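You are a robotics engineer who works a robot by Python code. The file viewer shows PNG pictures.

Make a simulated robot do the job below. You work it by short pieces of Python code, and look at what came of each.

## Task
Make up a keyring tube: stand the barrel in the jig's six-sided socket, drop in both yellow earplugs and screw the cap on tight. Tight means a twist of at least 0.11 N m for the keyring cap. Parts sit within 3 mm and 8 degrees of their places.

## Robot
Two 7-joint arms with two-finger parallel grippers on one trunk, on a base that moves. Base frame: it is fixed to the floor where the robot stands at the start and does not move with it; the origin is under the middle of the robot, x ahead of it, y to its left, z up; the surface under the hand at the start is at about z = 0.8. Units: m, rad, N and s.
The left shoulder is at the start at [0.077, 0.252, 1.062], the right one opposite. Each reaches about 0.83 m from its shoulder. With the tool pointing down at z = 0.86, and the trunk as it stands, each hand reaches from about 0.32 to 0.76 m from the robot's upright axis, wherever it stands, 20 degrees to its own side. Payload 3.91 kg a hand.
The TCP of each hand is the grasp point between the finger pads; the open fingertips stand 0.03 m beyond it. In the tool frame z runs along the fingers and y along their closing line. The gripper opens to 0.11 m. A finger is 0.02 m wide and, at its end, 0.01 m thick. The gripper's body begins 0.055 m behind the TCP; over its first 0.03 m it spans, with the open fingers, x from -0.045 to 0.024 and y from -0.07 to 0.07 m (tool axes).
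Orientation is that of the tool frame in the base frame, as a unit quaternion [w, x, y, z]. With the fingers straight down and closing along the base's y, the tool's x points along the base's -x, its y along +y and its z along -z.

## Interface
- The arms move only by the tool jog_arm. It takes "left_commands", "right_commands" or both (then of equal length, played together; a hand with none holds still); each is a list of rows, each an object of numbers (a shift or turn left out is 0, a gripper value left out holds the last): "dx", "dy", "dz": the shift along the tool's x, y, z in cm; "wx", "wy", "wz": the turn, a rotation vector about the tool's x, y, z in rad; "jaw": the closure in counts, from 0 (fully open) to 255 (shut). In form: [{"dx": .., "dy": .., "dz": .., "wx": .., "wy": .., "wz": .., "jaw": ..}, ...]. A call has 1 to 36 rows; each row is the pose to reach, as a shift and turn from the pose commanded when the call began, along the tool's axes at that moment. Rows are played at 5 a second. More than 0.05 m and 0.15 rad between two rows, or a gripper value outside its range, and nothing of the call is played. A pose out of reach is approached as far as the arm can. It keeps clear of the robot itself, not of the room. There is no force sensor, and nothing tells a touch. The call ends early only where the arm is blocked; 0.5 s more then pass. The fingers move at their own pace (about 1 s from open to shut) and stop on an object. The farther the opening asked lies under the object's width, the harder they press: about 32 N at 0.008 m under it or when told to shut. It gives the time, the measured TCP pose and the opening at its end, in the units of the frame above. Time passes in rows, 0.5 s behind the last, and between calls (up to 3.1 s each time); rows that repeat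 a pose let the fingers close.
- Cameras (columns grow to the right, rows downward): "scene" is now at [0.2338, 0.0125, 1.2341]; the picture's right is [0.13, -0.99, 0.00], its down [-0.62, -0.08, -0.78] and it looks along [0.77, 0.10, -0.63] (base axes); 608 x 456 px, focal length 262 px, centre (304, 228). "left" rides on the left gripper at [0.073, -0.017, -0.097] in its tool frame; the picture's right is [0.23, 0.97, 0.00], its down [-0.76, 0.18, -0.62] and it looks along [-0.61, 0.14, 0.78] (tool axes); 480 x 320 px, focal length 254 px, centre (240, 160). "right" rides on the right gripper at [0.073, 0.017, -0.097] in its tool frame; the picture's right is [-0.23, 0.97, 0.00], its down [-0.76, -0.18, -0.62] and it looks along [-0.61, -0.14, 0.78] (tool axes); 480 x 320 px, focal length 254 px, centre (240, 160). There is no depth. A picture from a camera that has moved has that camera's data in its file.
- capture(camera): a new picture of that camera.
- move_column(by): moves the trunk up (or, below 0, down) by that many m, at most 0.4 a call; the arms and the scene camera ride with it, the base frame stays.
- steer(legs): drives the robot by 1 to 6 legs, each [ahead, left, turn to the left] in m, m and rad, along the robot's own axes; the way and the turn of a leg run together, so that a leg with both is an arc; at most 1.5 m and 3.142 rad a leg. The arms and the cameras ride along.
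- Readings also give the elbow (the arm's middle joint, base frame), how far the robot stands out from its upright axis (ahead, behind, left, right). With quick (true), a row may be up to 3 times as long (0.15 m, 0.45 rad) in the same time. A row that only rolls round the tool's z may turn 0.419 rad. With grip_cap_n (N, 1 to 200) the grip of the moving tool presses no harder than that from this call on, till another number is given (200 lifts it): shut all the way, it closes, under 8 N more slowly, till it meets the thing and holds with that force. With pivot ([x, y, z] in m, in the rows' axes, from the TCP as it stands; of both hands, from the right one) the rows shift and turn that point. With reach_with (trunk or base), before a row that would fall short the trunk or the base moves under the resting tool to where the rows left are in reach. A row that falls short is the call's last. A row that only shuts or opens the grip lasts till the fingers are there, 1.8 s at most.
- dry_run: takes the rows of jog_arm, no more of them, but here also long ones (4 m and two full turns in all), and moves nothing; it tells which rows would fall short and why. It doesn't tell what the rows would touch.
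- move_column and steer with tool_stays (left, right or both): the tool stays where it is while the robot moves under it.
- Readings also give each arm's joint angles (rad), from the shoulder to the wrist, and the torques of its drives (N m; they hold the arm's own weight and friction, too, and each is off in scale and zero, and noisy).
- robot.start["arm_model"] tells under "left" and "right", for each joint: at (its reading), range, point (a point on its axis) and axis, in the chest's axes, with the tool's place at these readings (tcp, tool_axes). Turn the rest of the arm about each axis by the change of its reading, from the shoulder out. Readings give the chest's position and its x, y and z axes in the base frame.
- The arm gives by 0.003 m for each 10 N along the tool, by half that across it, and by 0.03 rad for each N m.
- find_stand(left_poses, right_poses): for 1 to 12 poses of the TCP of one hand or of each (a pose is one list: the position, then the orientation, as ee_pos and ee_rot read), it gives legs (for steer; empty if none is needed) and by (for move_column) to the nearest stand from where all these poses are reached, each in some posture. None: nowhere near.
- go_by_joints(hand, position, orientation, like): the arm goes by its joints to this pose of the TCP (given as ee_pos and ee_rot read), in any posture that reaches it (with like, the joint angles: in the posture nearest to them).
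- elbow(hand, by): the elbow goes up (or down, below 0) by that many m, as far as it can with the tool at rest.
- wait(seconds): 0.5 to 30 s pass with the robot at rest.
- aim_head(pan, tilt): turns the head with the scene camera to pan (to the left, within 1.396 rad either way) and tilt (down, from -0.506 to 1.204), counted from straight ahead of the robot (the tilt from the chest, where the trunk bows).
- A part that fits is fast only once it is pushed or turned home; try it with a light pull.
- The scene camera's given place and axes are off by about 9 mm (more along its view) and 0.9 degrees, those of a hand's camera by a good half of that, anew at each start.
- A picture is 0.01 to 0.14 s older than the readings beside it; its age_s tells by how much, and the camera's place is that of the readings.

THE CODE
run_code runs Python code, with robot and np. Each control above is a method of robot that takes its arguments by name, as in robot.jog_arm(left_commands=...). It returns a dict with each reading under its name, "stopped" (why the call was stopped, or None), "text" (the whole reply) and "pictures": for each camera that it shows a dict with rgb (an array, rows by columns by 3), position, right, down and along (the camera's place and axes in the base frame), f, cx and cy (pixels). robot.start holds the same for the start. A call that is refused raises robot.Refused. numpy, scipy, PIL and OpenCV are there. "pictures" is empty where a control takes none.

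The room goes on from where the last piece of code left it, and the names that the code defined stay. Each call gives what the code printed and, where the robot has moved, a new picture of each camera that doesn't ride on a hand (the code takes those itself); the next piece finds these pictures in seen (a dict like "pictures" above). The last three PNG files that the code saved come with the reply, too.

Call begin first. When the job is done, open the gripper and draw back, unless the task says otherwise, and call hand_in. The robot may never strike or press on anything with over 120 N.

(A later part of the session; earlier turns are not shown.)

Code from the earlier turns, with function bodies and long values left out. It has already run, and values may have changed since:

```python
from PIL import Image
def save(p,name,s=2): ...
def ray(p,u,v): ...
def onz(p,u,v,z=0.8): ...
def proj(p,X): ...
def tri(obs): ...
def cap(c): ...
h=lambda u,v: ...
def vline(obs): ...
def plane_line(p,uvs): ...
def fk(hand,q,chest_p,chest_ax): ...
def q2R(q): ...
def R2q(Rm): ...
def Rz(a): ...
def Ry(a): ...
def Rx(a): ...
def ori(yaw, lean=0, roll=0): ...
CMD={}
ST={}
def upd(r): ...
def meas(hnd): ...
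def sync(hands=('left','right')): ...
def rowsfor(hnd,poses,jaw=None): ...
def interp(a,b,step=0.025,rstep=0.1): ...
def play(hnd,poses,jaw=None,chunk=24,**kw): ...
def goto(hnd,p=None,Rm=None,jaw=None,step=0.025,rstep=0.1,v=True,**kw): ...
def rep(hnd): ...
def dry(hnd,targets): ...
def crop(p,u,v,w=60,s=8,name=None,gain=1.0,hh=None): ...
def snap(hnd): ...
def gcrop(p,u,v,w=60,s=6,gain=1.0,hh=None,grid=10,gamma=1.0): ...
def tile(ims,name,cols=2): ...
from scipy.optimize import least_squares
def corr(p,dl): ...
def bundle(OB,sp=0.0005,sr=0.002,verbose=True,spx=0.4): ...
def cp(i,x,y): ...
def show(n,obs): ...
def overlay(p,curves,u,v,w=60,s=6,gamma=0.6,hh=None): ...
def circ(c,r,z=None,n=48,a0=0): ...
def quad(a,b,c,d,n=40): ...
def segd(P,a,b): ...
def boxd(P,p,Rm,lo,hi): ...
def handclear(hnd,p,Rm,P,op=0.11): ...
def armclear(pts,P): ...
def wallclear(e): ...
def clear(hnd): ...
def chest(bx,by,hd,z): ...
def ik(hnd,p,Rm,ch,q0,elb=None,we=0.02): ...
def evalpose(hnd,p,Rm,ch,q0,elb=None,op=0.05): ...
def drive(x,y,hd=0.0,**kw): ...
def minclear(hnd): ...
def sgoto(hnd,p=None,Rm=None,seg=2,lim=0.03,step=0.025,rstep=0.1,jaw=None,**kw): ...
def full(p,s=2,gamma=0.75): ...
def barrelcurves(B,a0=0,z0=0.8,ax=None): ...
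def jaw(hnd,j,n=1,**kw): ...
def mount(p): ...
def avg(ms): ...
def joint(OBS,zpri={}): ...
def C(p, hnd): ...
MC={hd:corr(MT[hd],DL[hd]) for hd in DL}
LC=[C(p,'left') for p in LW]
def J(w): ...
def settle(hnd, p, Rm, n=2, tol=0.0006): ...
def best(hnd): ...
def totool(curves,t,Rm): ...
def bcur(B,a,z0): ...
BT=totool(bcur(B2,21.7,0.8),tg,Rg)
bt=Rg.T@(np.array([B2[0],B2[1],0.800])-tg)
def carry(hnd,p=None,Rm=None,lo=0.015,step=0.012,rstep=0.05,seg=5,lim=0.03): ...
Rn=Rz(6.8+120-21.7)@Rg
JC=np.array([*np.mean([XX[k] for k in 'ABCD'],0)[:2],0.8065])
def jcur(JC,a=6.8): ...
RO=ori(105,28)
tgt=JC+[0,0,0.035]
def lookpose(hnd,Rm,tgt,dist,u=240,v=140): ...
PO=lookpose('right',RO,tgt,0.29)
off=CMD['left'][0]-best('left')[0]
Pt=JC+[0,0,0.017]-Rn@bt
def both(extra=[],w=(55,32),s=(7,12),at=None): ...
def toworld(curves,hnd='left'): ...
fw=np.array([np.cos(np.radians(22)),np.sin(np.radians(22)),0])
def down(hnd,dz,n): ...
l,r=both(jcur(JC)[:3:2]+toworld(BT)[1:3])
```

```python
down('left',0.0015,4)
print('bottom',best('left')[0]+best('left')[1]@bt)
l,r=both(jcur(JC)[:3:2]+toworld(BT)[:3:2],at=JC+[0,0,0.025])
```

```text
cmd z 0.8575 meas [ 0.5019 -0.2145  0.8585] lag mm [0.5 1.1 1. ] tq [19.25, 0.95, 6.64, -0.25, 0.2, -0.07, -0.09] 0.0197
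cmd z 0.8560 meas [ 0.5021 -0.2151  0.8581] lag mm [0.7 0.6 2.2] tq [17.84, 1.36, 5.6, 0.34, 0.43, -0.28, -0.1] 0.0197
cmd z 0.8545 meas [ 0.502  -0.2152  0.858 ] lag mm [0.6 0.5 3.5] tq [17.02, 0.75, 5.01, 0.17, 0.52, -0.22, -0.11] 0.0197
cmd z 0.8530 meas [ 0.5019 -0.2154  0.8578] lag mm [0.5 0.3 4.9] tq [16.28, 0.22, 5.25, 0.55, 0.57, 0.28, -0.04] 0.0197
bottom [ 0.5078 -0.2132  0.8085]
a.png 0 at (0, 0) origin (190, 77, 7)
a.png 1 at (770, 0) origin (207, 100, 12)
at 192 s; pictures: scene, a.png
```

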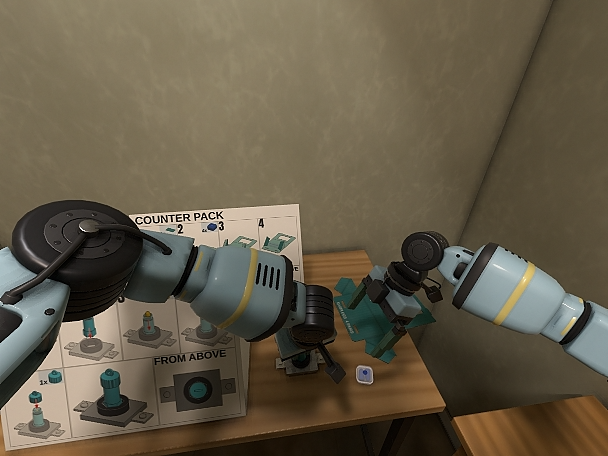

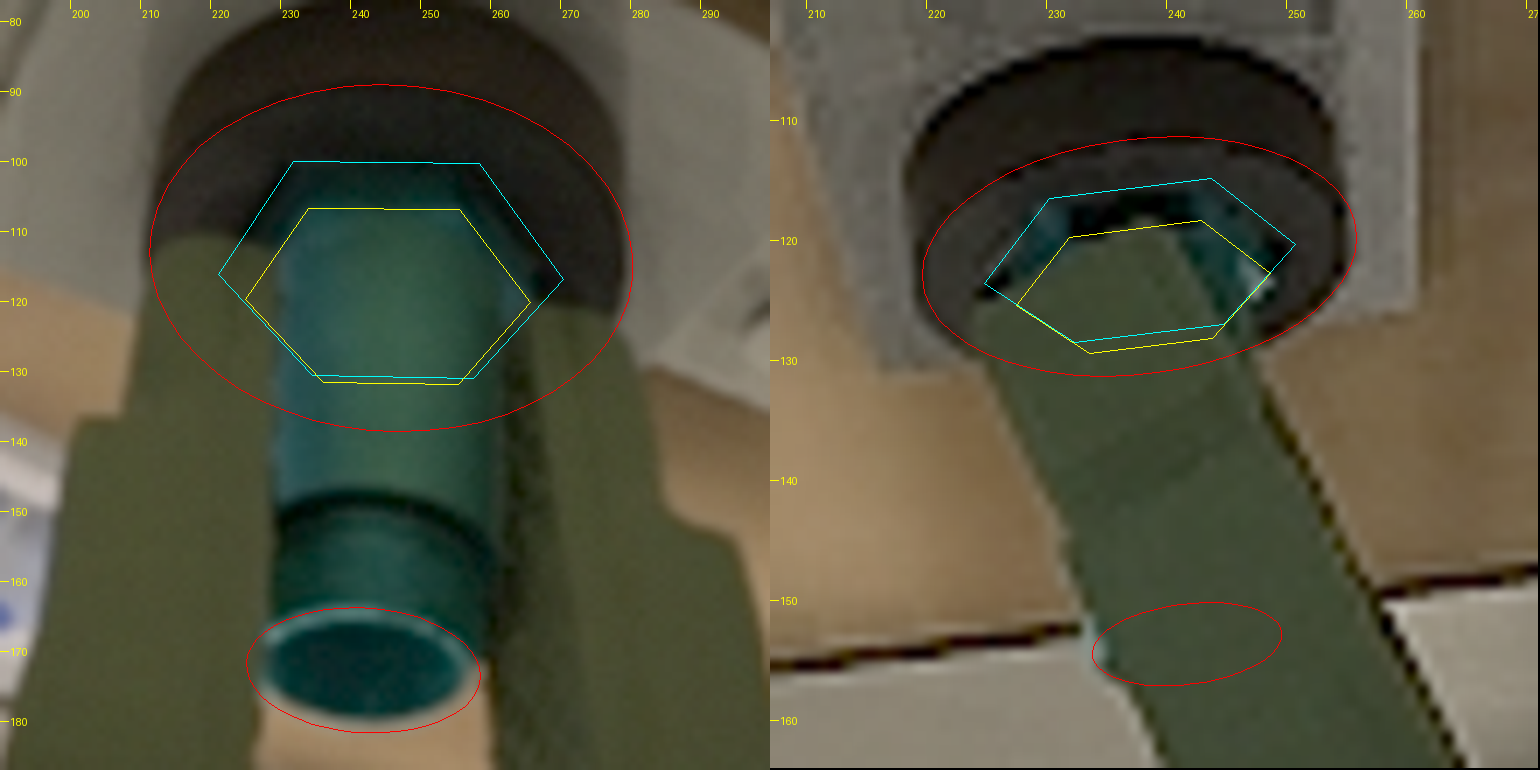

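```python
goto('left',CMD['left'][0]+[0,0,0.0035],v=False)
jaw('left',J(0.045))
sgoto('left',CMD['left'][0]-Rn@[0,0,0.04],step=0.01,seg=5)
JC[2]=0.808
TB=JC+[0,0,0.0515]
l1,r1=both(jcur(JC)[:1]+bcur(JC,6.8,0.808)[:3:2],at=JC+[0,0,0.03],w=(50,35),s=(7,10))
```

```text
left pos [ 0.4906 -0.2183  0.8946] err mm [ 0.1  1.6 -0.1] rot err [-0.1 -0.  -0.1] open 0.0444 elbow [0.3722, 0.0152, 1.2386] q [2.105, 0.038, -2.171, 1.593, 1.452, -1.075, 1.988]
card1 body 0.043; card2 fing 0.127; wall 0.562 base [-0.0016, -0.2224, -0.002] chest [0.025, -0.2236, 1.2039]
a.png 0 at (0, 0) origin (191, 59, 7)
a.png 1 at (700, 0) origin (204, 102, 10)
at 195 s; pictures: scene, a.png
```

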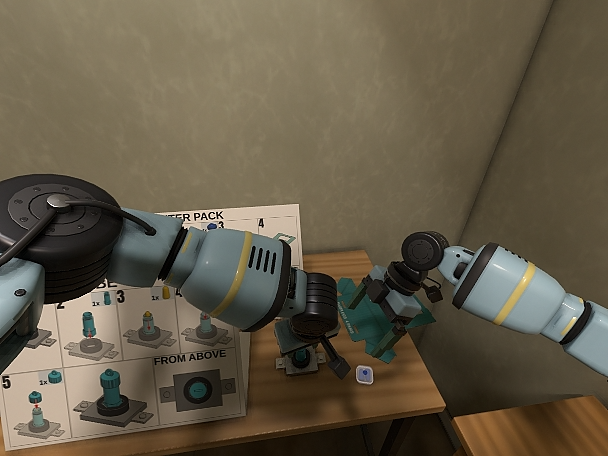

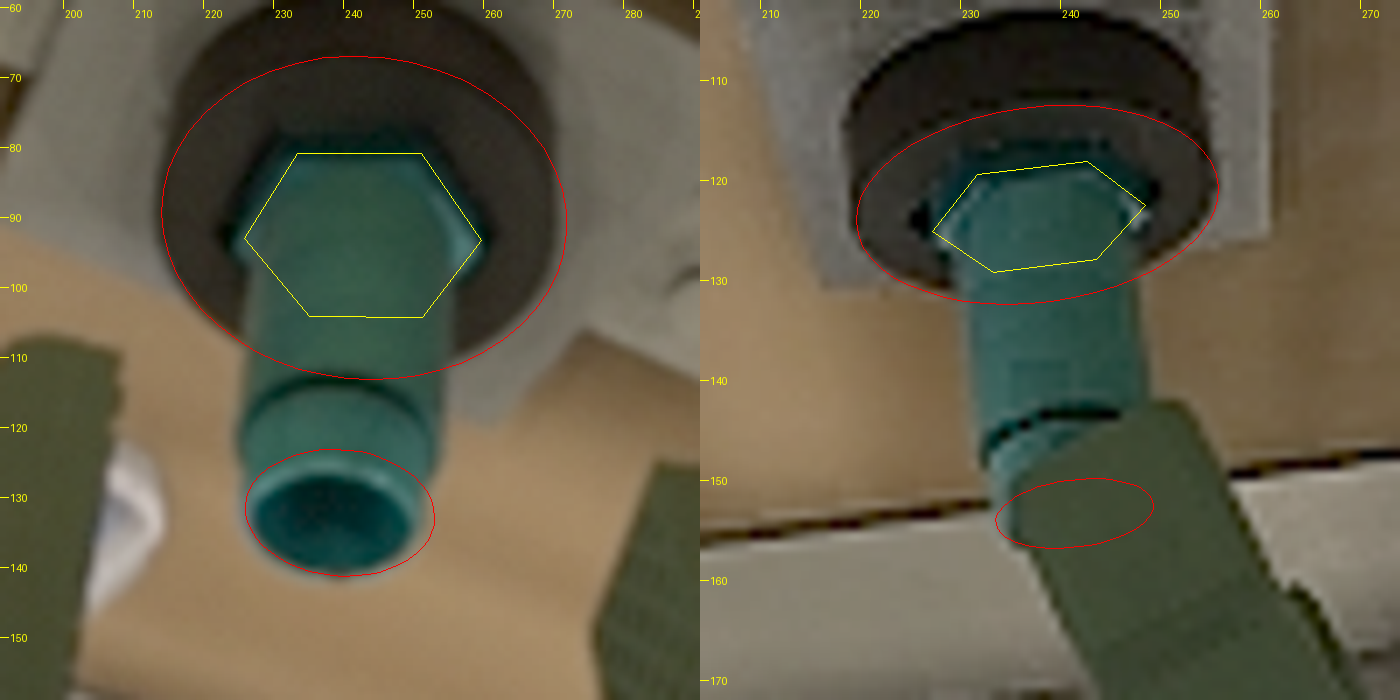

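```python
def rel(p):
    bx,by,bh=ST['robot x, y, heading'];return Rz(np.degrees(bh))@np.array(p)+[bx,by,0]
def park_right():
    goto('right',CMD['right'][0]+[-0.02,-0.06,0.06],v=False)
    goto('right',rel([0.33,-0.27,1.2]),ori(60,5))
def to_parts(x=0.13,y=0.12):
    sgoto('left',[0.49,-0.23,1.18],ori(10,10),seg=4)
    sgoto('left',rel([0.57,0.14,1.18]),ori(-20,10),seg=6)
    print(ST['stands out']);drive(x,y);clear('left');clear('right')
park_right()
sgoto('left',[0.485,-0.225,0.96],Rn,seg=4)
rr=C(snap('left'),'left')
to_parts()
```

```text
right pos [ 0.3287 -0.493   1.1998] err mm [ 0.7  0.1 -0.2] rot err [ 0.2  0.2 -0.2] open 0.11 elbow [0.2127, -0.7599, 1.2461] q [2.112, 1.094, -1.096, 2.222, 2.056, -1.92, 0.211]
left pos [ 0.4865 -0.2238  0.9602] err mm [1.5 1.2 0.2] rot err [-0.2  0.1  0.1] open 0.0444 elbow [0.3663, 0.0232, 1.2806] q [2.204, 0.066, -2.093, 1.644, 1.55, -1.154, 1.948]
card1 body 0.065; card2 fing 0.164; wall 0.554 base [-0.0015, -0.2224, -0.002] chest [0.0242, -0.2246, 1.2066]
left pos [ 0.4923 -0.2284  1.18  ] err mm [2.3 1.6 0. ] rot err [0.2 0.2 0.2] open 0.0444 elbow [0.3339, 0.0492, 1.3632] q [2.445, 0.145, -1.775, 1.442, 1.937, -1.511, 1.419]
card1 fing 0.145; card2 fing 0.278; wall 0.525 base [-0.0016, -0.2224, -0.002] chest [0.0239, -0.2233, 1.2058]
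left pos [ 0.5691 -0.0818  1.1807] err mm [0.4 1.7 0.7] rot err [-0.1  0.1  0.1] open 0.0444 elbow [0.3253, 0.1511, 1.3269] q [2.318, 0.466, -1.742, 1.377, 1.845, -1.517, 0.548]
card1 fing 0.094; card2 fing 0.185; wall 0.421 base [-0.0015, -0.2223, -0.002] chest [0.0207, -0.2245, 1.2119]
[0.608, 0.28, 0.449, 0.609]
base [0.1333, 0.1103, -0.008] None [0.607, 0.28, 0.448, 0.609]
card1 fing 0.194; card2 fing 0.099; wall 0.097 base [0.1333, 0.1103, -0.008] chest [0.152, 0.1162, 1.2121]
card1 fing 0.143; card2 fing 0.266; wall 0.994 base [0.1333, 0.1103, -0.008] chest [0.152, 0.1162, 1.2121]
at 211 s; pictures: scene
```

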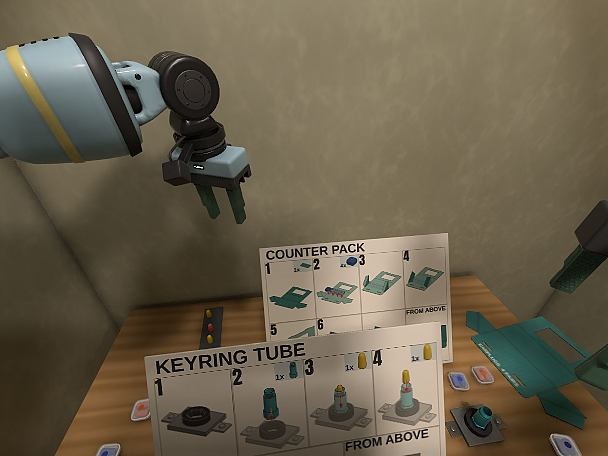

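```python
sgoto('left',[0.70,0.31,1.15],ori(-10,8),seg=4)
sgoto('left',[0.675,0.345,0.92],ori(10,8),seg=3)
PV=C(snap('left'),'left')
from scipy.spatial import ConvexHull
def yellowness(rgb):
    a=rgb.astype(float);return (a[...,1]-a[...,2])/(a[...,0]+a[...,1]+a[...,2]+20)
views=[LC[2],LC[3],LC[4],PV]
P1=np.array([0.688,0.347,0.813]);P2=np.array([0.765,0.373,0.813])
tile([gcrop(c,*proj(c,P),w=20,s=10,gamma=0.7) for P in (P1,P2) for c in views],'a.png',4)
full(PV).save('b.png')
```

```text
left pos [0.6996 0.3094 1.1484] err mm [-0.4 -0.6 -1.6] rot err [-0.3  0.3 -0.1] open 0.0444 elbow [0.4491, 0.5245, 1.3112] q [2.281, 0.579, -1.773, 1.436, 1.806, -1.517, 0.66]
card1 cam 0.185; card2 fing 0.089; wall 0.061 base [0.1333, 0.1103, -0.008] chest [0.152, 0.1162, 1.2121]
left pos [0.6727 0.344  0.92  ] err mm [-2.3 -1.   0. ] rot err [-0.1  0.3 -0.2] open 0.0444 elbow [0.4526, 0.5473, 1.2188] q [1.997, 0.665, -2.007, 1.613, 1.506, -1.134, 1.147]
card1 cam 0.055; card2 body 0.069; wall 0.037 base [0.1333, 0.1103, -0.008] chest [0.1511, 0.1147, 1.2112]
a.png 0 at (0, 0) origin (160, 82, 10)
a.png 1 at (400, 0) origin (224, 34, 10)
a.png 2 at (800, 0) origin (243, 41, 10)
a.png 3 at (1200, 0) origin (222, 64, 10)
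a.png 4 at (0, 400) origin (262, 81, 10)
a.png 5 at (400, 400) origin (299, 98, 10)
a.png 6 at (800, 400) origin (246, 120, 10)
a.png 7 at (1200, 400) origin (216, 132, 10)
at 216 s; pictures: scene, a.png, b.png
```

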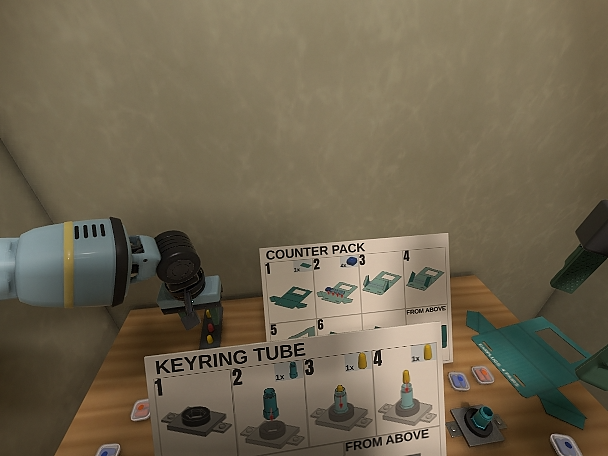

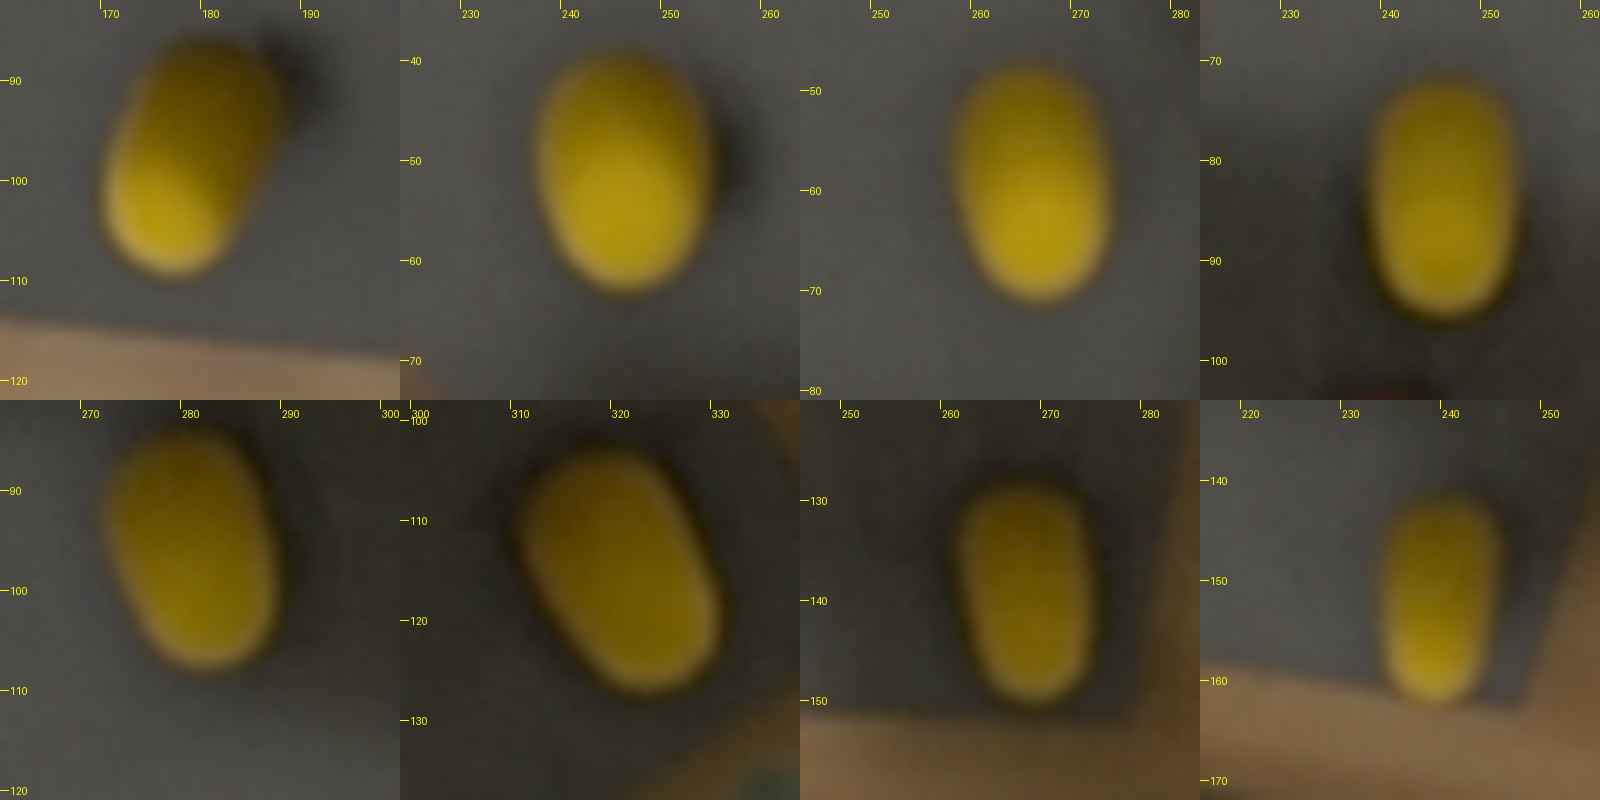

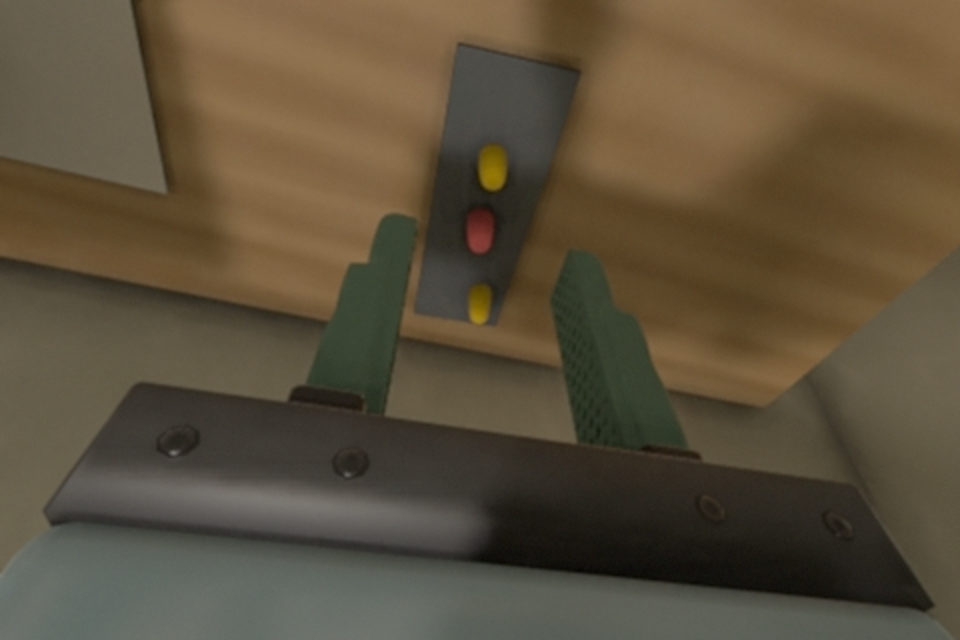

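```python
from scipy import ndimage
ANG=np.linspace(0,2*np.pi,24,endpoint=False);NN=np.c_[np.cos(ANG),np.sin(ANG)]
def ymask(c,u,v,w=20,s=8,fr=0.5):
    u0=int(round(u-w));v0=int(round(v-w))
    a=np.array(Image.fromarray(c['rgb']).crop((u0,v0,u0+2*w,v0+2*w)).resize((2*w*s,2*w*s),Image.BICUBIC)).astype(float)
    y=(a[...,0]+a[...,1])/2-a[...,2]
    n=y/(a.sum(2)/3+10);core=n>0.8*np.percentile(n[w*s-3*s:w*s+3*s,w*s-3*s:w*s+3*s],50)
    lab,_=ndimage.label(core);core=lab==lab[w*s,w*s]
    er=ndimage.binary_erosion(core,iterations=s)
    idx=ndimage.distance_transform_edt(~er,return_distances=True,return_indices=True)
    loc=y[idx[1][0],idx[1][1]];m=(y>fr*loc)&(idx[0]<3.5*s)
    lab,_=ndimage.label(m);m=lab==lab[w*s,w*s];yy,xx=np.nonzero(m)
    return np.c_[u0+(xx+.5)/s,v0+(yy+.5)/s]
SPH=np.array([[np.cos(a)*np.cos(e),np.sin(a)*np.cos(e),np.sin(e)] for a in np.linspace(0,2*np.pi,32,endpoint=False) for e in np.linspace(-0.2,1.5,9)])
def plugpts(b,r0=0.006,r1=0.0042,H=0.024,Rm=np.eye(3)):
    P=np.r_[np.array(circ([0,0,0.],r0,n=32)),SPH*r1+[0,0,H-r1]];return P@Rm.T+b
def projn(c,X):
    d=X-c['position'];z=d@c['along'];return np.c_[c['cx']+c['f']*(d@c['right'])/z,c['cy']+c['f']*(d@c['down'])/z]
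sup=lambda P:(P@NN.T).max(0)
obs=[(k,c,sup(ymask(c,*proj(c,P)))) for k,P in enumerate((P1,P2)) for c in views]
def f(x): return np.concatenate([sup(projn(c,plugpts(np.r_[x[2*k:2*k+2],x[4]],*x[5:8])))-s_ for k,c,s_ in obs])
s_=least_squares(f,[*P1[:2],*P2[:2],0.802,0.006,0.004,0.024],x_scale=0.001,diff_step=1e-4);print(s_.x,np.sqrt(np.mean(s_.fun**2)))
PL=s_.x.copy()
def hull(c,X):
    P=projn(c,X);return X[np.r_[ConvexHull(P).vertices,ConvexHull(P).vertices[:1]]]
tile([overlay(c,[(hull(c,plugpts(np.r_[PL[2*k:2*k+2],PL[4]],*PL[5:8])),'red')],*proj(c,P),w=20,s=10,gamma=0.7) for k,P in enumerate((P1,P2)) for c in views],'a.png',4)
```

```text
[0.6869 0.3499 0.7639 0.3759 0.8027 0.0059 0.005  0.0232] 0.5863346819321138
a.png 0 at (0, 0) origin (160, 82, 10)
a.png 1 at (400, 0) origin (224, 34, 10)
a.png 2 at (800, 0) origin (243, 41, 10)
a.png 3 at (1200, 0) origin (222, 64, 10)
a.png 4 at (0, 400) origin (262, 81, 10)
a.png 5 at (400, 400) origin (299, 98, 10)
a.png 6 at (800, 400) origin (246, 120, 10)
a.png 7 at (1200, 400) origin (216, 132, 10)
at 216 s; pictures: a.png
```

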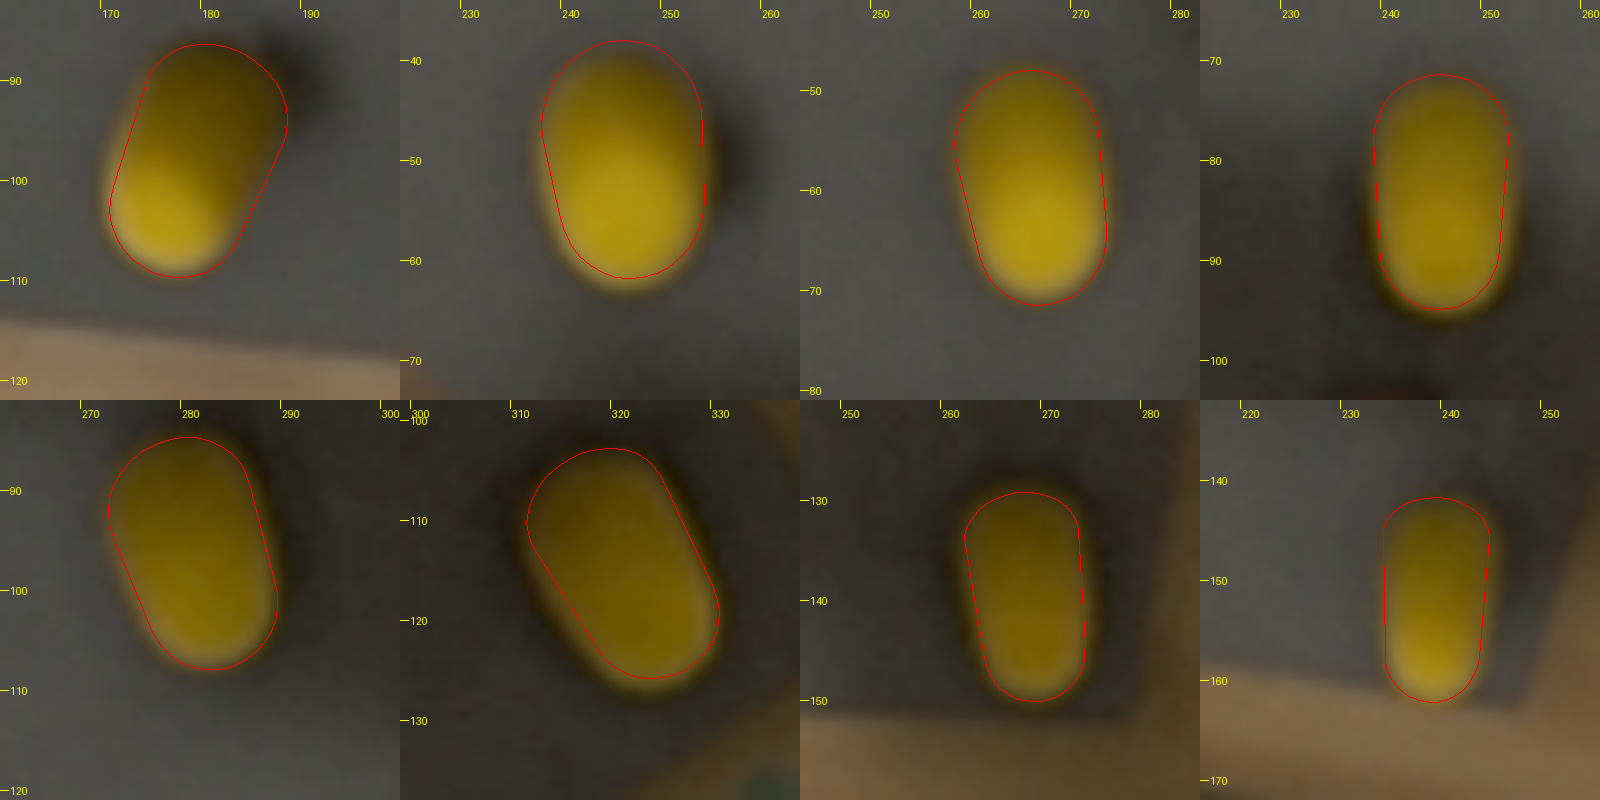

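```python
PS_=dict(r0=0.006,r1=0.005,H=0.0235)
def plugfit(c,b0,free=(0,1),Rm=np.eye(3),**kw):
    s0=sup(ymask(c,*proj(c,b0+Rm@[0,0,0.012]),w=30,**kw))
    def f(x):
        b=b0.copy();b[list(free)]=x;return sup(projn(c,plugpts(b,Rm=Rm,**PS_)))-s0
    s=least_squares(f,b0[list(free)],x_scale=0.001,diff_step=1e-4);b=b0.copy();b[list(free)]=s.x;return b,np.sqrt(np.mean(s.fun**2))
Q1=np.array([PL[0],PL[1],0.8025]);Q2=np.array([PL[2],PL[3],0.8025])
def approach_plug(Q,Rm):
    jaw('left',J(0.032))
    G=Q+[0,0,0.010]-Rm@[0,0,0.0315]
    sgoto('left',G+[0,0,0.035],Rm,step=0.015,seg=3)
    c=C(snap('left'),'left');Qn,e=plugfit(c,Q);print('refit',Qn,e)
    Q=(Q+Qn)/2;G=Q+[0,0,0.010]-Rm@[0,0,0.0315]
    off=CMD['left'][0]-best('left')[0]
    sgoto('left',G+off,Rm,step=0.009,seg=5);settle('left',G,Rm)
    c=C(snap('left'),'left');Qn,e=plugfit(c,Q);t,Rr=best('left');print('refit',Qn,e,'in tool',Rr.T@(Qn+[0,0,0.01]-t))
    overlay(c,[(hull(c,plugpts(Qn,**PS_)),'red')],245,135,w=50,s=8).save('a.png');return Qn
RP=ori(5,8)
Q1n=approach_plug(Q1,RP)
```

```text
left pos [0.6805 0.346  0.8783] err mm [-2.1 -3.5 -0.4] rot err [-0.2 -0.  -0.1] open 0.0315 elbow [0.4538, 0.5434, 1.1947] q [1.906, 0.644, -2.011, 1.538, 1.463, -1.061, 1.037]
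card1 fore 0.065; card2 body 0.071; wall 0.043 base [0.1333, 0.1104, -0.008] chest [0.1514, 0.1148, 1.2112]
refit [0.6875 0.3498 0.8025] 0.2687619095758332
left pos [0.6836 0.3508 0.8447] err mm [-2.1 -0.9  0.3] rot err [-0.1 -0.2 -0.1] open 0.0315 elbow [0.4569, 0.5336, 1.1782] q [1.852, 0.611, -2.042, 1.466, 1.45, -0.995, 1.019]
card1 fore 0.059; card2 body 0.076; wall 0.053 base [0.1333, 0.1104, -0.008] chest [0.151, 0.1148, 1.2116]
settled err mm [-1.8  1.1 -0.8] deg [ 0.  -0.  -0.1]
refit [0.6864 0.3501 0.8025] 0.2582131416517532 in tool [-0.0009 -0.001   0.0309]
at 223 s; pictures: scene, a.png
```

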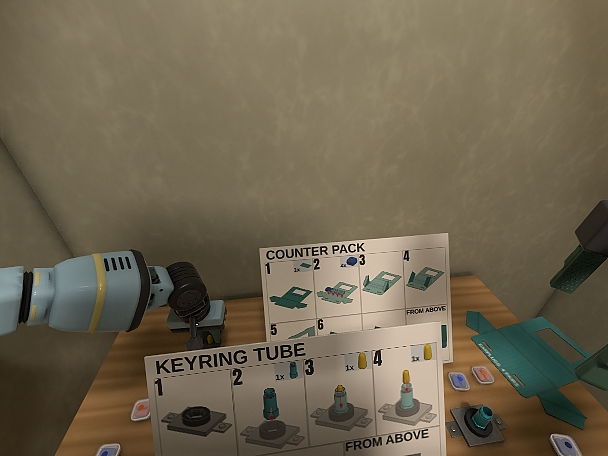

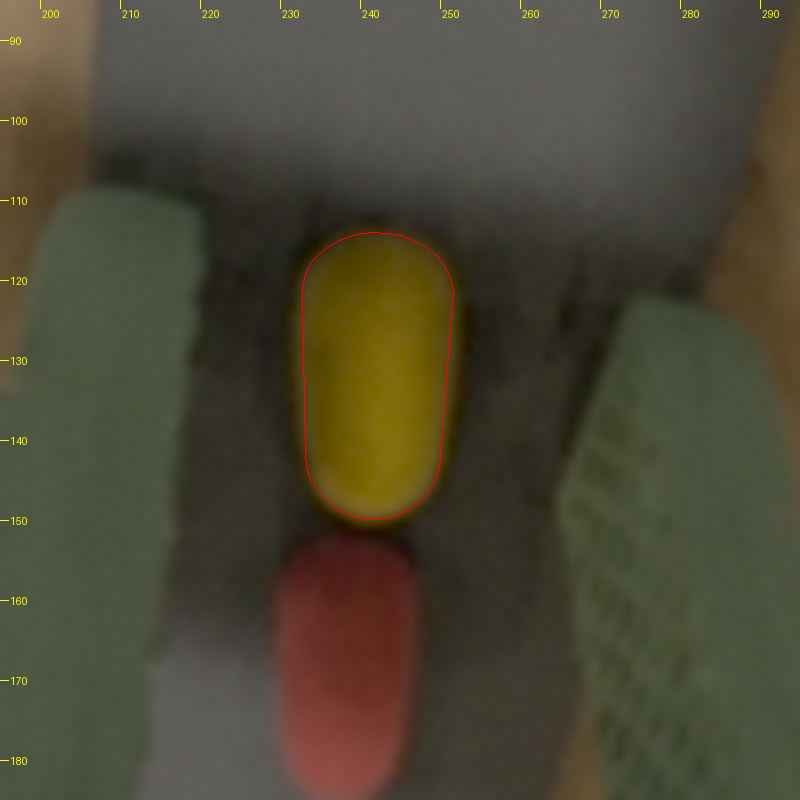

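```python
goto('left',CMD['left'][0]+RP@[0,-0.0009,0.0007],v=False)
def intool(rgb,b0,Rm,free=(0,1)):
    c=dict(MC['left'],rgb=rgb);return plugfit(c,b0,free,Rm)
def grasp_plug(Qn):
    p=snap('left');t,Rr=best('left');Qn,e=plugfit(C(p,'left'),Qn);pb=Rr.T@(Qn-t);print('before',pb,e)
    print(jaw('left',J(0.017)))
    print(jaw('left',J(0.008),n=3))
    p=snap('left');print(ST['left_opening'])
    ims=[overlay(dict(MC['left'],rgb=p['rgb']),[(hull(MC['left'],plugpts(pb*[1,0,1],Rm=Rr.T,**PS_)),'red')],245,135,w=40,s=9)]
    goto('left',CMD['left'][0]+[0,0,0.005],step=0.003);upd(robot.wait(seconds=2));p=snap('left');print(ST['left_opening'])
    ims.append(overlay(dict(MC['left'],rgb=p['rgb']),[(hull(MC['left'],plugpts(pb*[1,0,1],Rm=Rr.T,**PS_)),'red')],245,135,w=40,s=9))
    tile(ims,'a.png');return pb*[1,0,1],Rr.T
pb,pR=grasp_plug(Q1n)
```

```text
before [0.0004 0.     0.0407] 0.19833700479661515
0.0163
0.0103
0.0103
left pos [0.6819 0.3475 0.8468] err mm [-1.6 -3.7 -0.2] rot err [-0.2  0.1  0.3] open 0.0103 elbow [0.4583, 0.535, 1.1819] q [1.857, 0.614, -2.04, 1.484, 1.44, -1.005, 1.042]
0.0103
a.png 0 at (0, 0) origin (205, 95, 9)
a.png 1 at (720, 0) origin (205, 95, 9)
at 230 s; pictures: scene, a.png
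```

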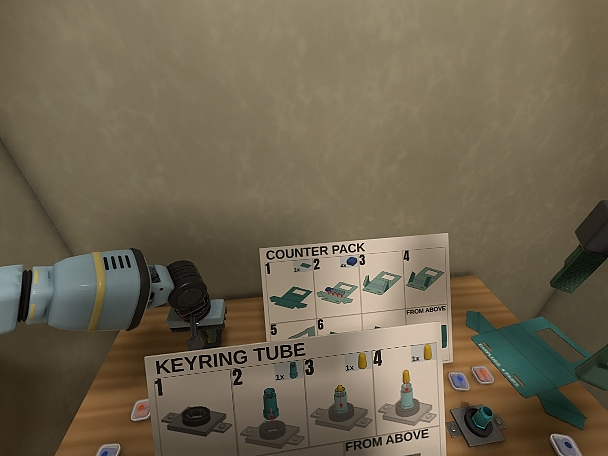

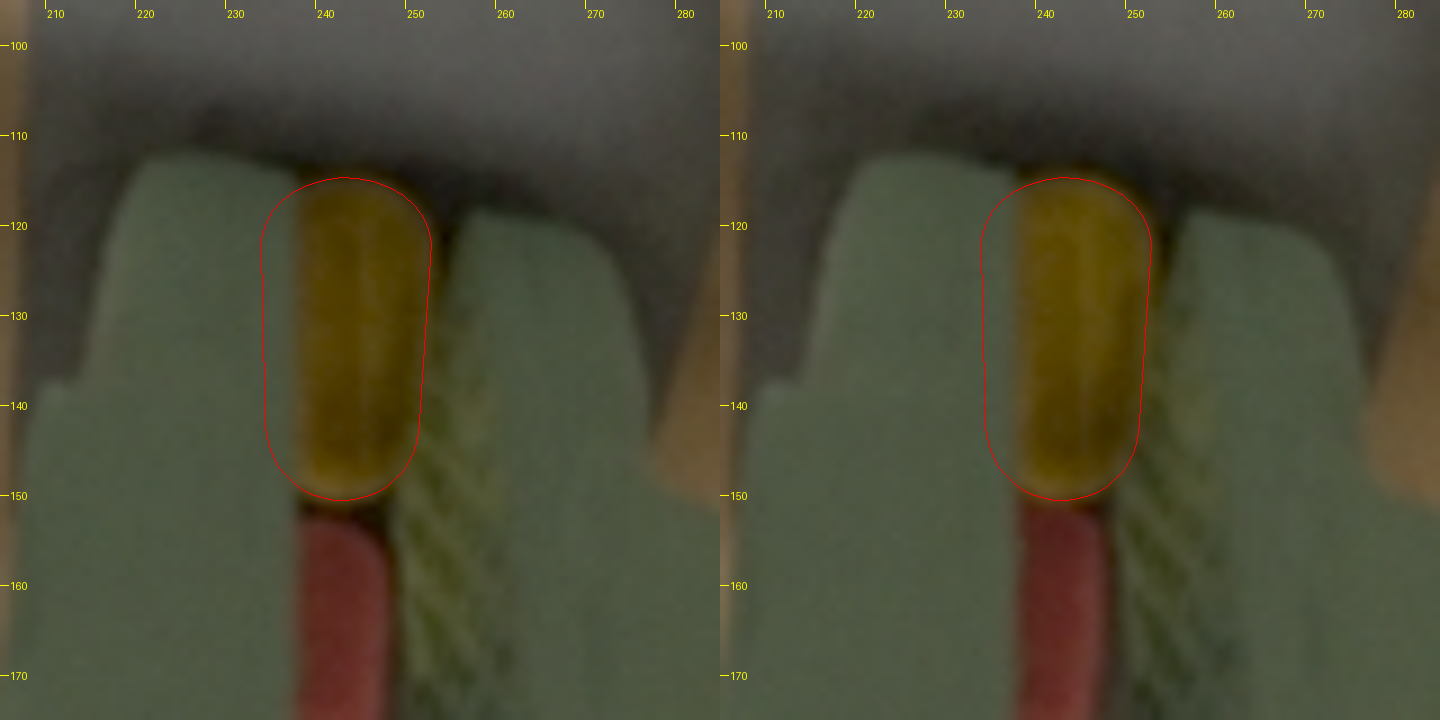

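```python
def to_jig(lo,lean):
    carry('left',[0.68,0.20,1.18],ori(0,lean),step=0.015,lo=lo)
    drive(0.0,-0.22);print(ST['left_opening'])
    carry('left',[0.50,-0.23,1.15],ori(20,lean),step=0.015,lo=lo)
carry('left',CMD['left'][0]+[0,0,0.04],lo=0.0095,step=0.008)
carry('left',[0.70,0.31,1.0],ori(0,8),lo=0.0095)
carry('left',[0.71,0.30,1.17],ori(0,8),lo=0.0095,step=0.015)
to_jig(0.0095,8)
p=snap('left')
overlay(dict(MC['left'],rgb=p['rgb']),[(hull(MC['left'],plugpts(pb,Rm=pR,**PS_)),'red')],245,135,w=40,s=9).save('a.png')
```

```text
left pos [0.6833 0.3492 0.8873] err mm [-0.2 -2.   0.3] rot err [-0.1  0.1  0.2] open 0.0103 elbow [0.4521, 0.5442, 1.2009] q [1.92, 0.648, -2.005, 1.539, 1.47, -1.079, 1.035]
card1 fore 0.069; card2 body 0.073; wall 0.042 base [0.1333, 0.1104, -0.008] chest [0.151, 0.1149, 1.2115]
left pos [0.6999 0.3071 0.9991] err mm [-0.1 -2.9 -0.9] rot err [-0.4  0.3  0.2] open 0.0103 elbow [0.4663, 0.5258, 1.2536] q [2.086, 0.579, -1.911, 1.513, 1.642, -1.264, 0.922]
card1 cam 0.076; card2 body 0.028; wall 0.065 base [0.1333, 0.1104, -0.008] chest [0.1527, 0.114, 1.2124]
left pos [0.709  0.2981 1.1706] err mm [-1.  -1.9  0.6] rot err [0.1 0.3 0. ] open 0.0103 elbow [0.4546, 0.4999, 1.3238] q [2.344, 0.506, -1.798, 1.347, 1.843, -1.557, 0.817]
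card1 cam 0.209; card2 fing 0.109; wall 0.086 base [0.1333, 0.1104, -0.008] chest [0.1542, 0.1143, 1.2081]
left pos [0.6805 0.1988 1.1794] err mm [ 0.5 -1.2 -0.6] rot err [0.1 0.3 0. ] open 0.0103 elbow [0.4676, 0.4401, 1.3384] q [2.342, 0.323, -1.751, 1.356, 1.869, -1.559, 1.012]
card1 fing 0.181; card2 fing 0.098; wall 0.145 base [0.1333, 0.1104, -0.008] chest [0.1523, 0.1151, 1.2115]
base [0.0002, -0.2196, 0.004] None [0.587, 0.28, 0.402, 0.609]
0.0103
left pos [ 0.4991 -0.2311  1.151 ] err mm [-0.9 -1.1  1. ] rot err [ 0.2  0.  -0.2] open 0.0103 elbow [0.3473, 0.0411, 1.343] q [2.328, 0.101, -1.763, 1.391, 1.881, -1.52, 1.581]
card1 fing 0.14; card2 fing 0.256; wall 0.534 base [0.0003, -0.2196, 0.004] chest [0.0233, -0.2189, 1.2136]
at 250 s; pictures: scene, a.png
```

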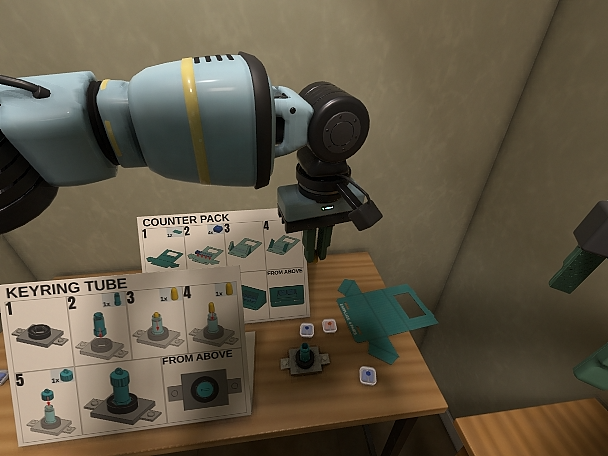

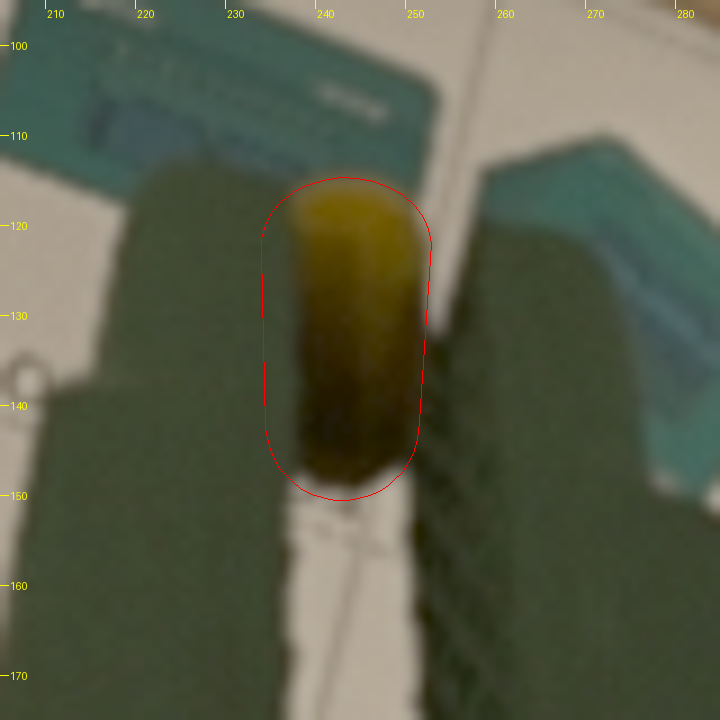

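```python
def plugpose(pR,yaw):
    # hand orientation with the plug upright and the given heading
    Rm=pR.T;f=-Rm[:,0];a=np.degrees(np.arctan2(f[1],f[0]));return Rz(yaw-a)@Rm
RI=plugpose(pR,20)
carry('left',TB+[0,0,0.05]-RI@pb,RI,lo=0.0095,step=0.015,seg=4)
carry('left',TB+[0,0,0.012]-RI@pb,RI,lo=0.0095,step=0.008,seg=5)
RO=ori(112,42);PO=lookpose('right',RO,TB+[0,0,0.005],0.235,v=140);print(PO)
def observer():
    goto('right',[0.46,-0.46,1.04],ori(85,25),v=False)
    goto('right',PO+[0,-0.035,0.02],RO,v=False)
    goto('right',PO,RO)
observer()
def mouth(T): return [(circ(T,0.0088),'red'),(circ(T,0.007),'red')]
def plugview(T,w=(36,24),s=(10,15)):
    l=C(snap('left'),'left');r=C(dict(cap('right'),tcp=meas('right')),'right');t,Rm=best('left')
    X=plugpts(pb,Rm=pR,**PS_)@Rm.T+t
    tile([overlay(c,mouth(T)+[(hull(c,X),'white')],*proj(c,T+[0,0,0.006]),w=ww,s=ss) for c,ww,ss in zip((l,r),w,s)],'a.png');print('plug base',t+Rm@pb,'mouth',T);return l,r
l,r=plugview(TB);full(r).save('b.png')
```

```text
left pos [ 0.5022 -0.2167  0.9514] err mm [-0.5 -2.   1.6] rot err [ 0.1  0.  -0.4] open 0.0103 elbow [0.3721, 0.0429, 1.2438] q [2.053, 0.112, -1.979, 1.489, 1.621, -1.216, 1.7]
card1 body 0.043; card2 fing 0.151; wall 0.532 base [0.0003, -0.2195, 0.004] chest [0.0238, -0.2187, 1.2116]
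left pos [ 0.5028 -0.216   0.9122] err mm [ 0.1 -1.3  0.4] rot err [ 0.1  0.  -0.4] open 0.0103 elbow [0.3751, 0.0391, 1.2248] q [2.0, 0.089, -2.028, 1.457, 1.583, -1.159, 1.709]
card1 body 0.041; card2 fing 0.131; wall 0.539 base [0.0003, -0.2196, 0.004] chest [0.0236, -0.2186, 1.2096]
[ 0.5342 -0.3164  0.8968]
right pos [ 0.5349 -0.3154  0.8968] err mm [ 0.7  1.  -0. ] rot err [ 0.1  0.1 -0.1] open 0.11 elbow [0.3229, -0.6005, 1.0676] q [1.414, 0.482, -1.229, 1.187, 1.864, -1.34, -1.414]
a.png 0 at (0, 0) origin (209, 82, 10)
a.png 1 at (720, 0) origin (216, 117, 15)
plug base [ 0.5072 -0.2144  0.8717] mouth [ 0.5077 -0.2129  0.8595]
at 261 s; pictures: scene, a.png, b.png
```

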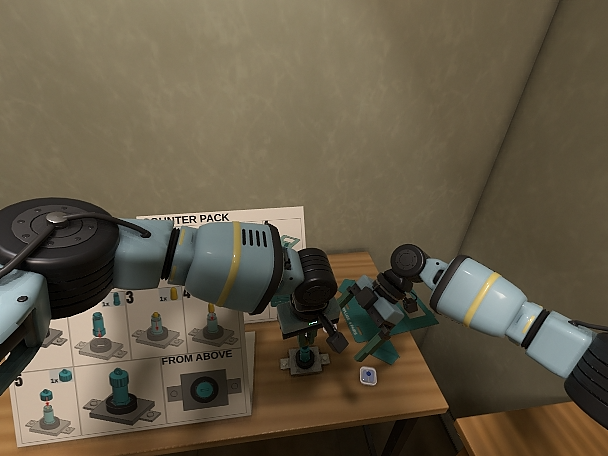

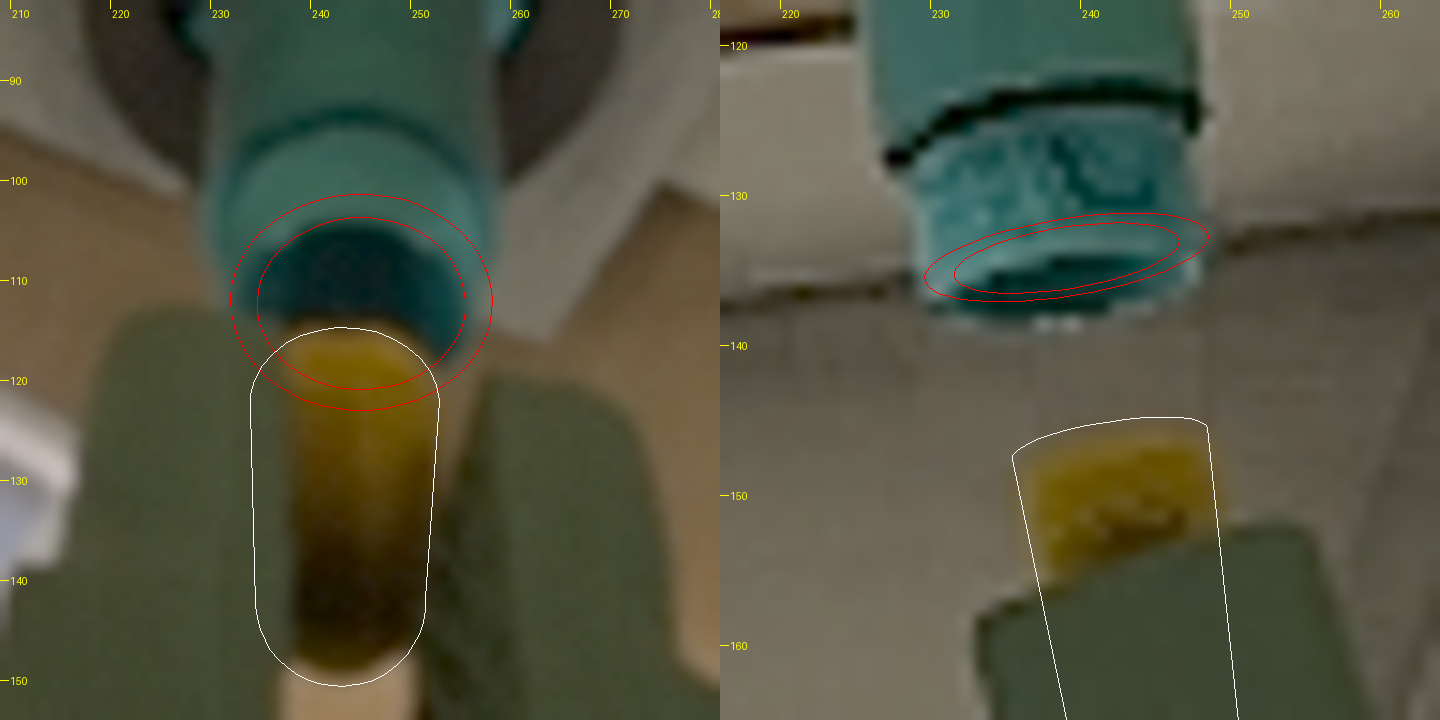

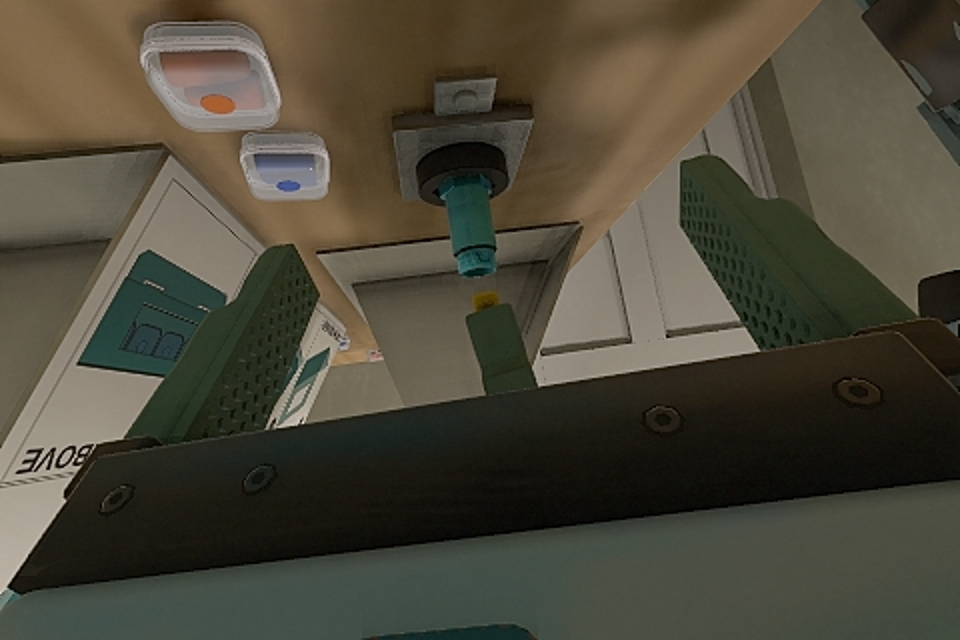

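```python
def offset(obs,T):
    # obs: (camera, mouth pixel, part pixel); gives the horizontal shift that puts the part over the mouth
    A=[];b=[]
    for c,m,q in obs:
        o,d1=ray(c,*m);_,d2=ray(c,*q);D=np.hypot(*(T-o)[:2]);u1=d1[:2]/np.hypot(*d1[:2]);u2=d2[:2]/np.hypot(*d2[:2])
        n=np.array([-u1[1],u1[0]]);A.append(n);b.append(-D*(n@u2))
    x=np.linalg.solve(A,b);print('shift mm',x*1e3,'per camera',np.array(b)*1e3);return np.r_[x,0]
t,Rm=best('left');X=t+Rm@pb
ql=proj(MC['left'],pb);qr=proj(r,X);print(ql,qr,proj(l,TB),proj(r,TB))
sh=offset([(l,(243.7,112.8),ql),(r,(238.6,135.6),qr+[0.2,0])],TB)
print(tri([(l,243.7,112.8),(r,238.6,135.6)]))
TB=np.array([0.5084,-0.2132,0.860])
goto('left',CMD['left'][0]+sh+[0,0,-0.008],step=0.004)
l,r=plugview(TB)
```

```text
[243.4754 122.4851] [241.9889 146.6245] [245.1261 112.617 ] [239.1118 134.2657]
shift mm [1.4837 0.9754] per camera [ 0.0314 -1.6786]
(array([ 0.5082, -0.2138,  0.8606]), [array([-0.1,  0.7]), array([ 0.4, -0.4])])
left pos [ 0.5043 -0.2136  0.9047] err mm [0.1 0.1 0.9] rot err [ 0.1  0.  -0.4] open 0.0103 elbow [0.3732, 0.0362, 1.2186] q [1.981, 0.086, -2.035, 1.44, 1.573, -1.148, 1.702]
a.png 0 at (0, 0) origin (206, 87, 10)
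a.png 1 at (720, 0) origin (215, 117, 15)
plug base [ 0.5087 -0.2123  0.8642] mouth [ 0.5084 -0.2132  0.86  ]
at 263 s; pictures: scene, a.png
```

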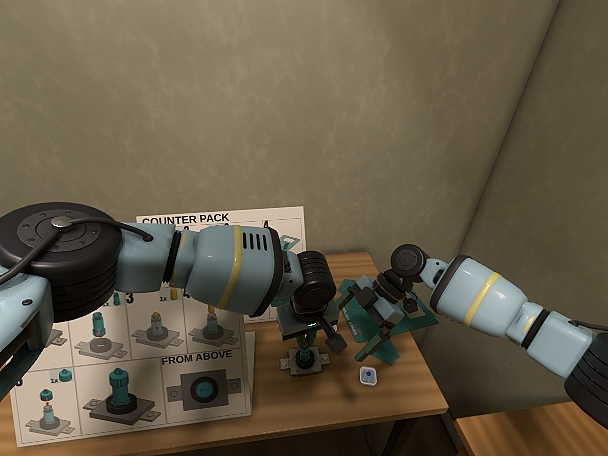

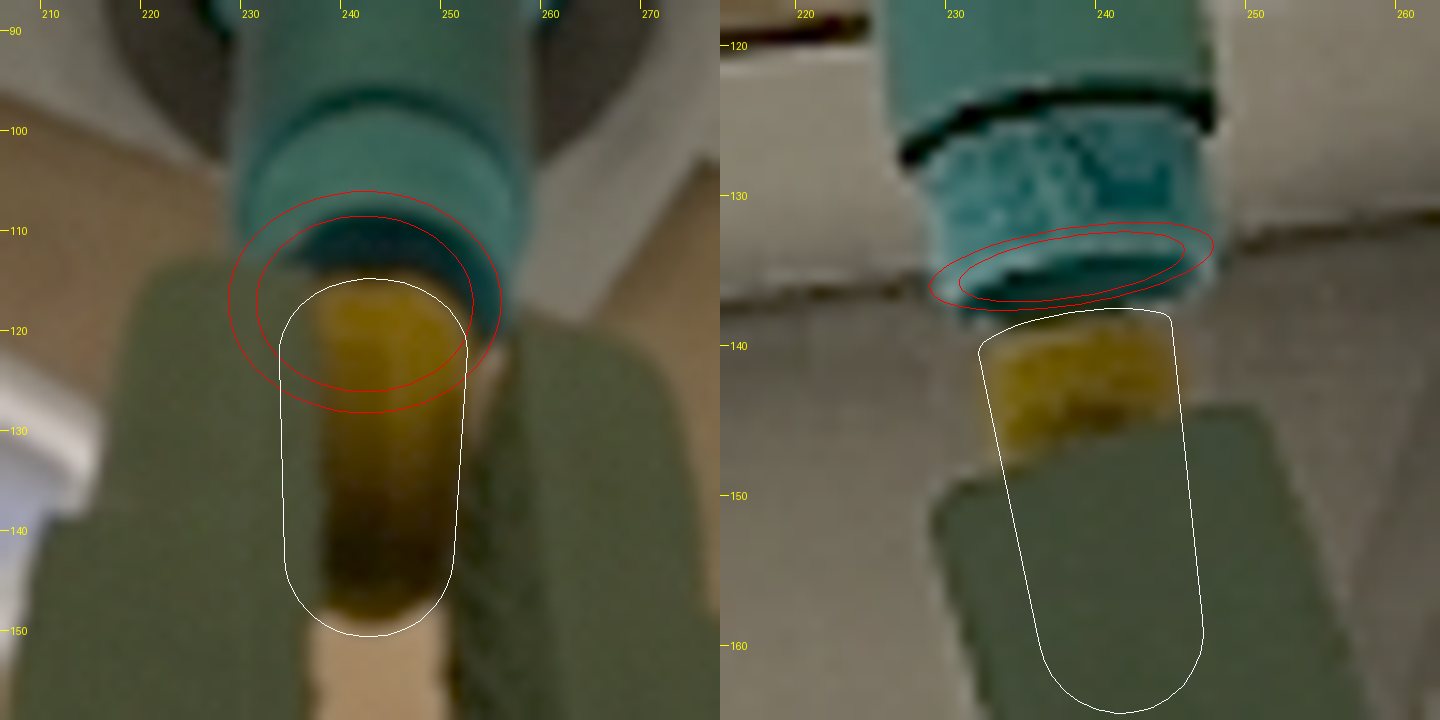

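```python
down('left',0.003,3)
l,r=plugview(TB)
```

```text
cmd z 0.9008 meas [ 0.5039 -0.2146  0.9014] lag mm [-0.4 -0.8  0.5] tq [21.1, 0.81, 7.25, -0.68, -0.08, 0.13, -0.1] 0.0103
cmd z 0.8978 meas [ 0.5036 -0.2142  0.8977] lag mm [-0.6 -0.5 -0.1] tq [20.6, 1.09, 7.33, -0.4, -0.1, 0.1, -0.07] 0.0103
cmd z 0.8948 meas [ 0.5047 -0.214   0.8951] lag mm [ 0.5 -0.2  0.2] tq [20.52, 0.58, 7.29, -0.54, -0.07, 0.14, -0.03] 0.0103
a.png 0 at (0, 0) origin (207, 96, 10)
a.png 1 at (720, 0) origin (215, 117, 15)
plug base [ 0.5096 -0.2121  0.8547] mouth [ 0.5084 -0.2132  0.86  ]
at 266 s; pictures: scene, a.png
```

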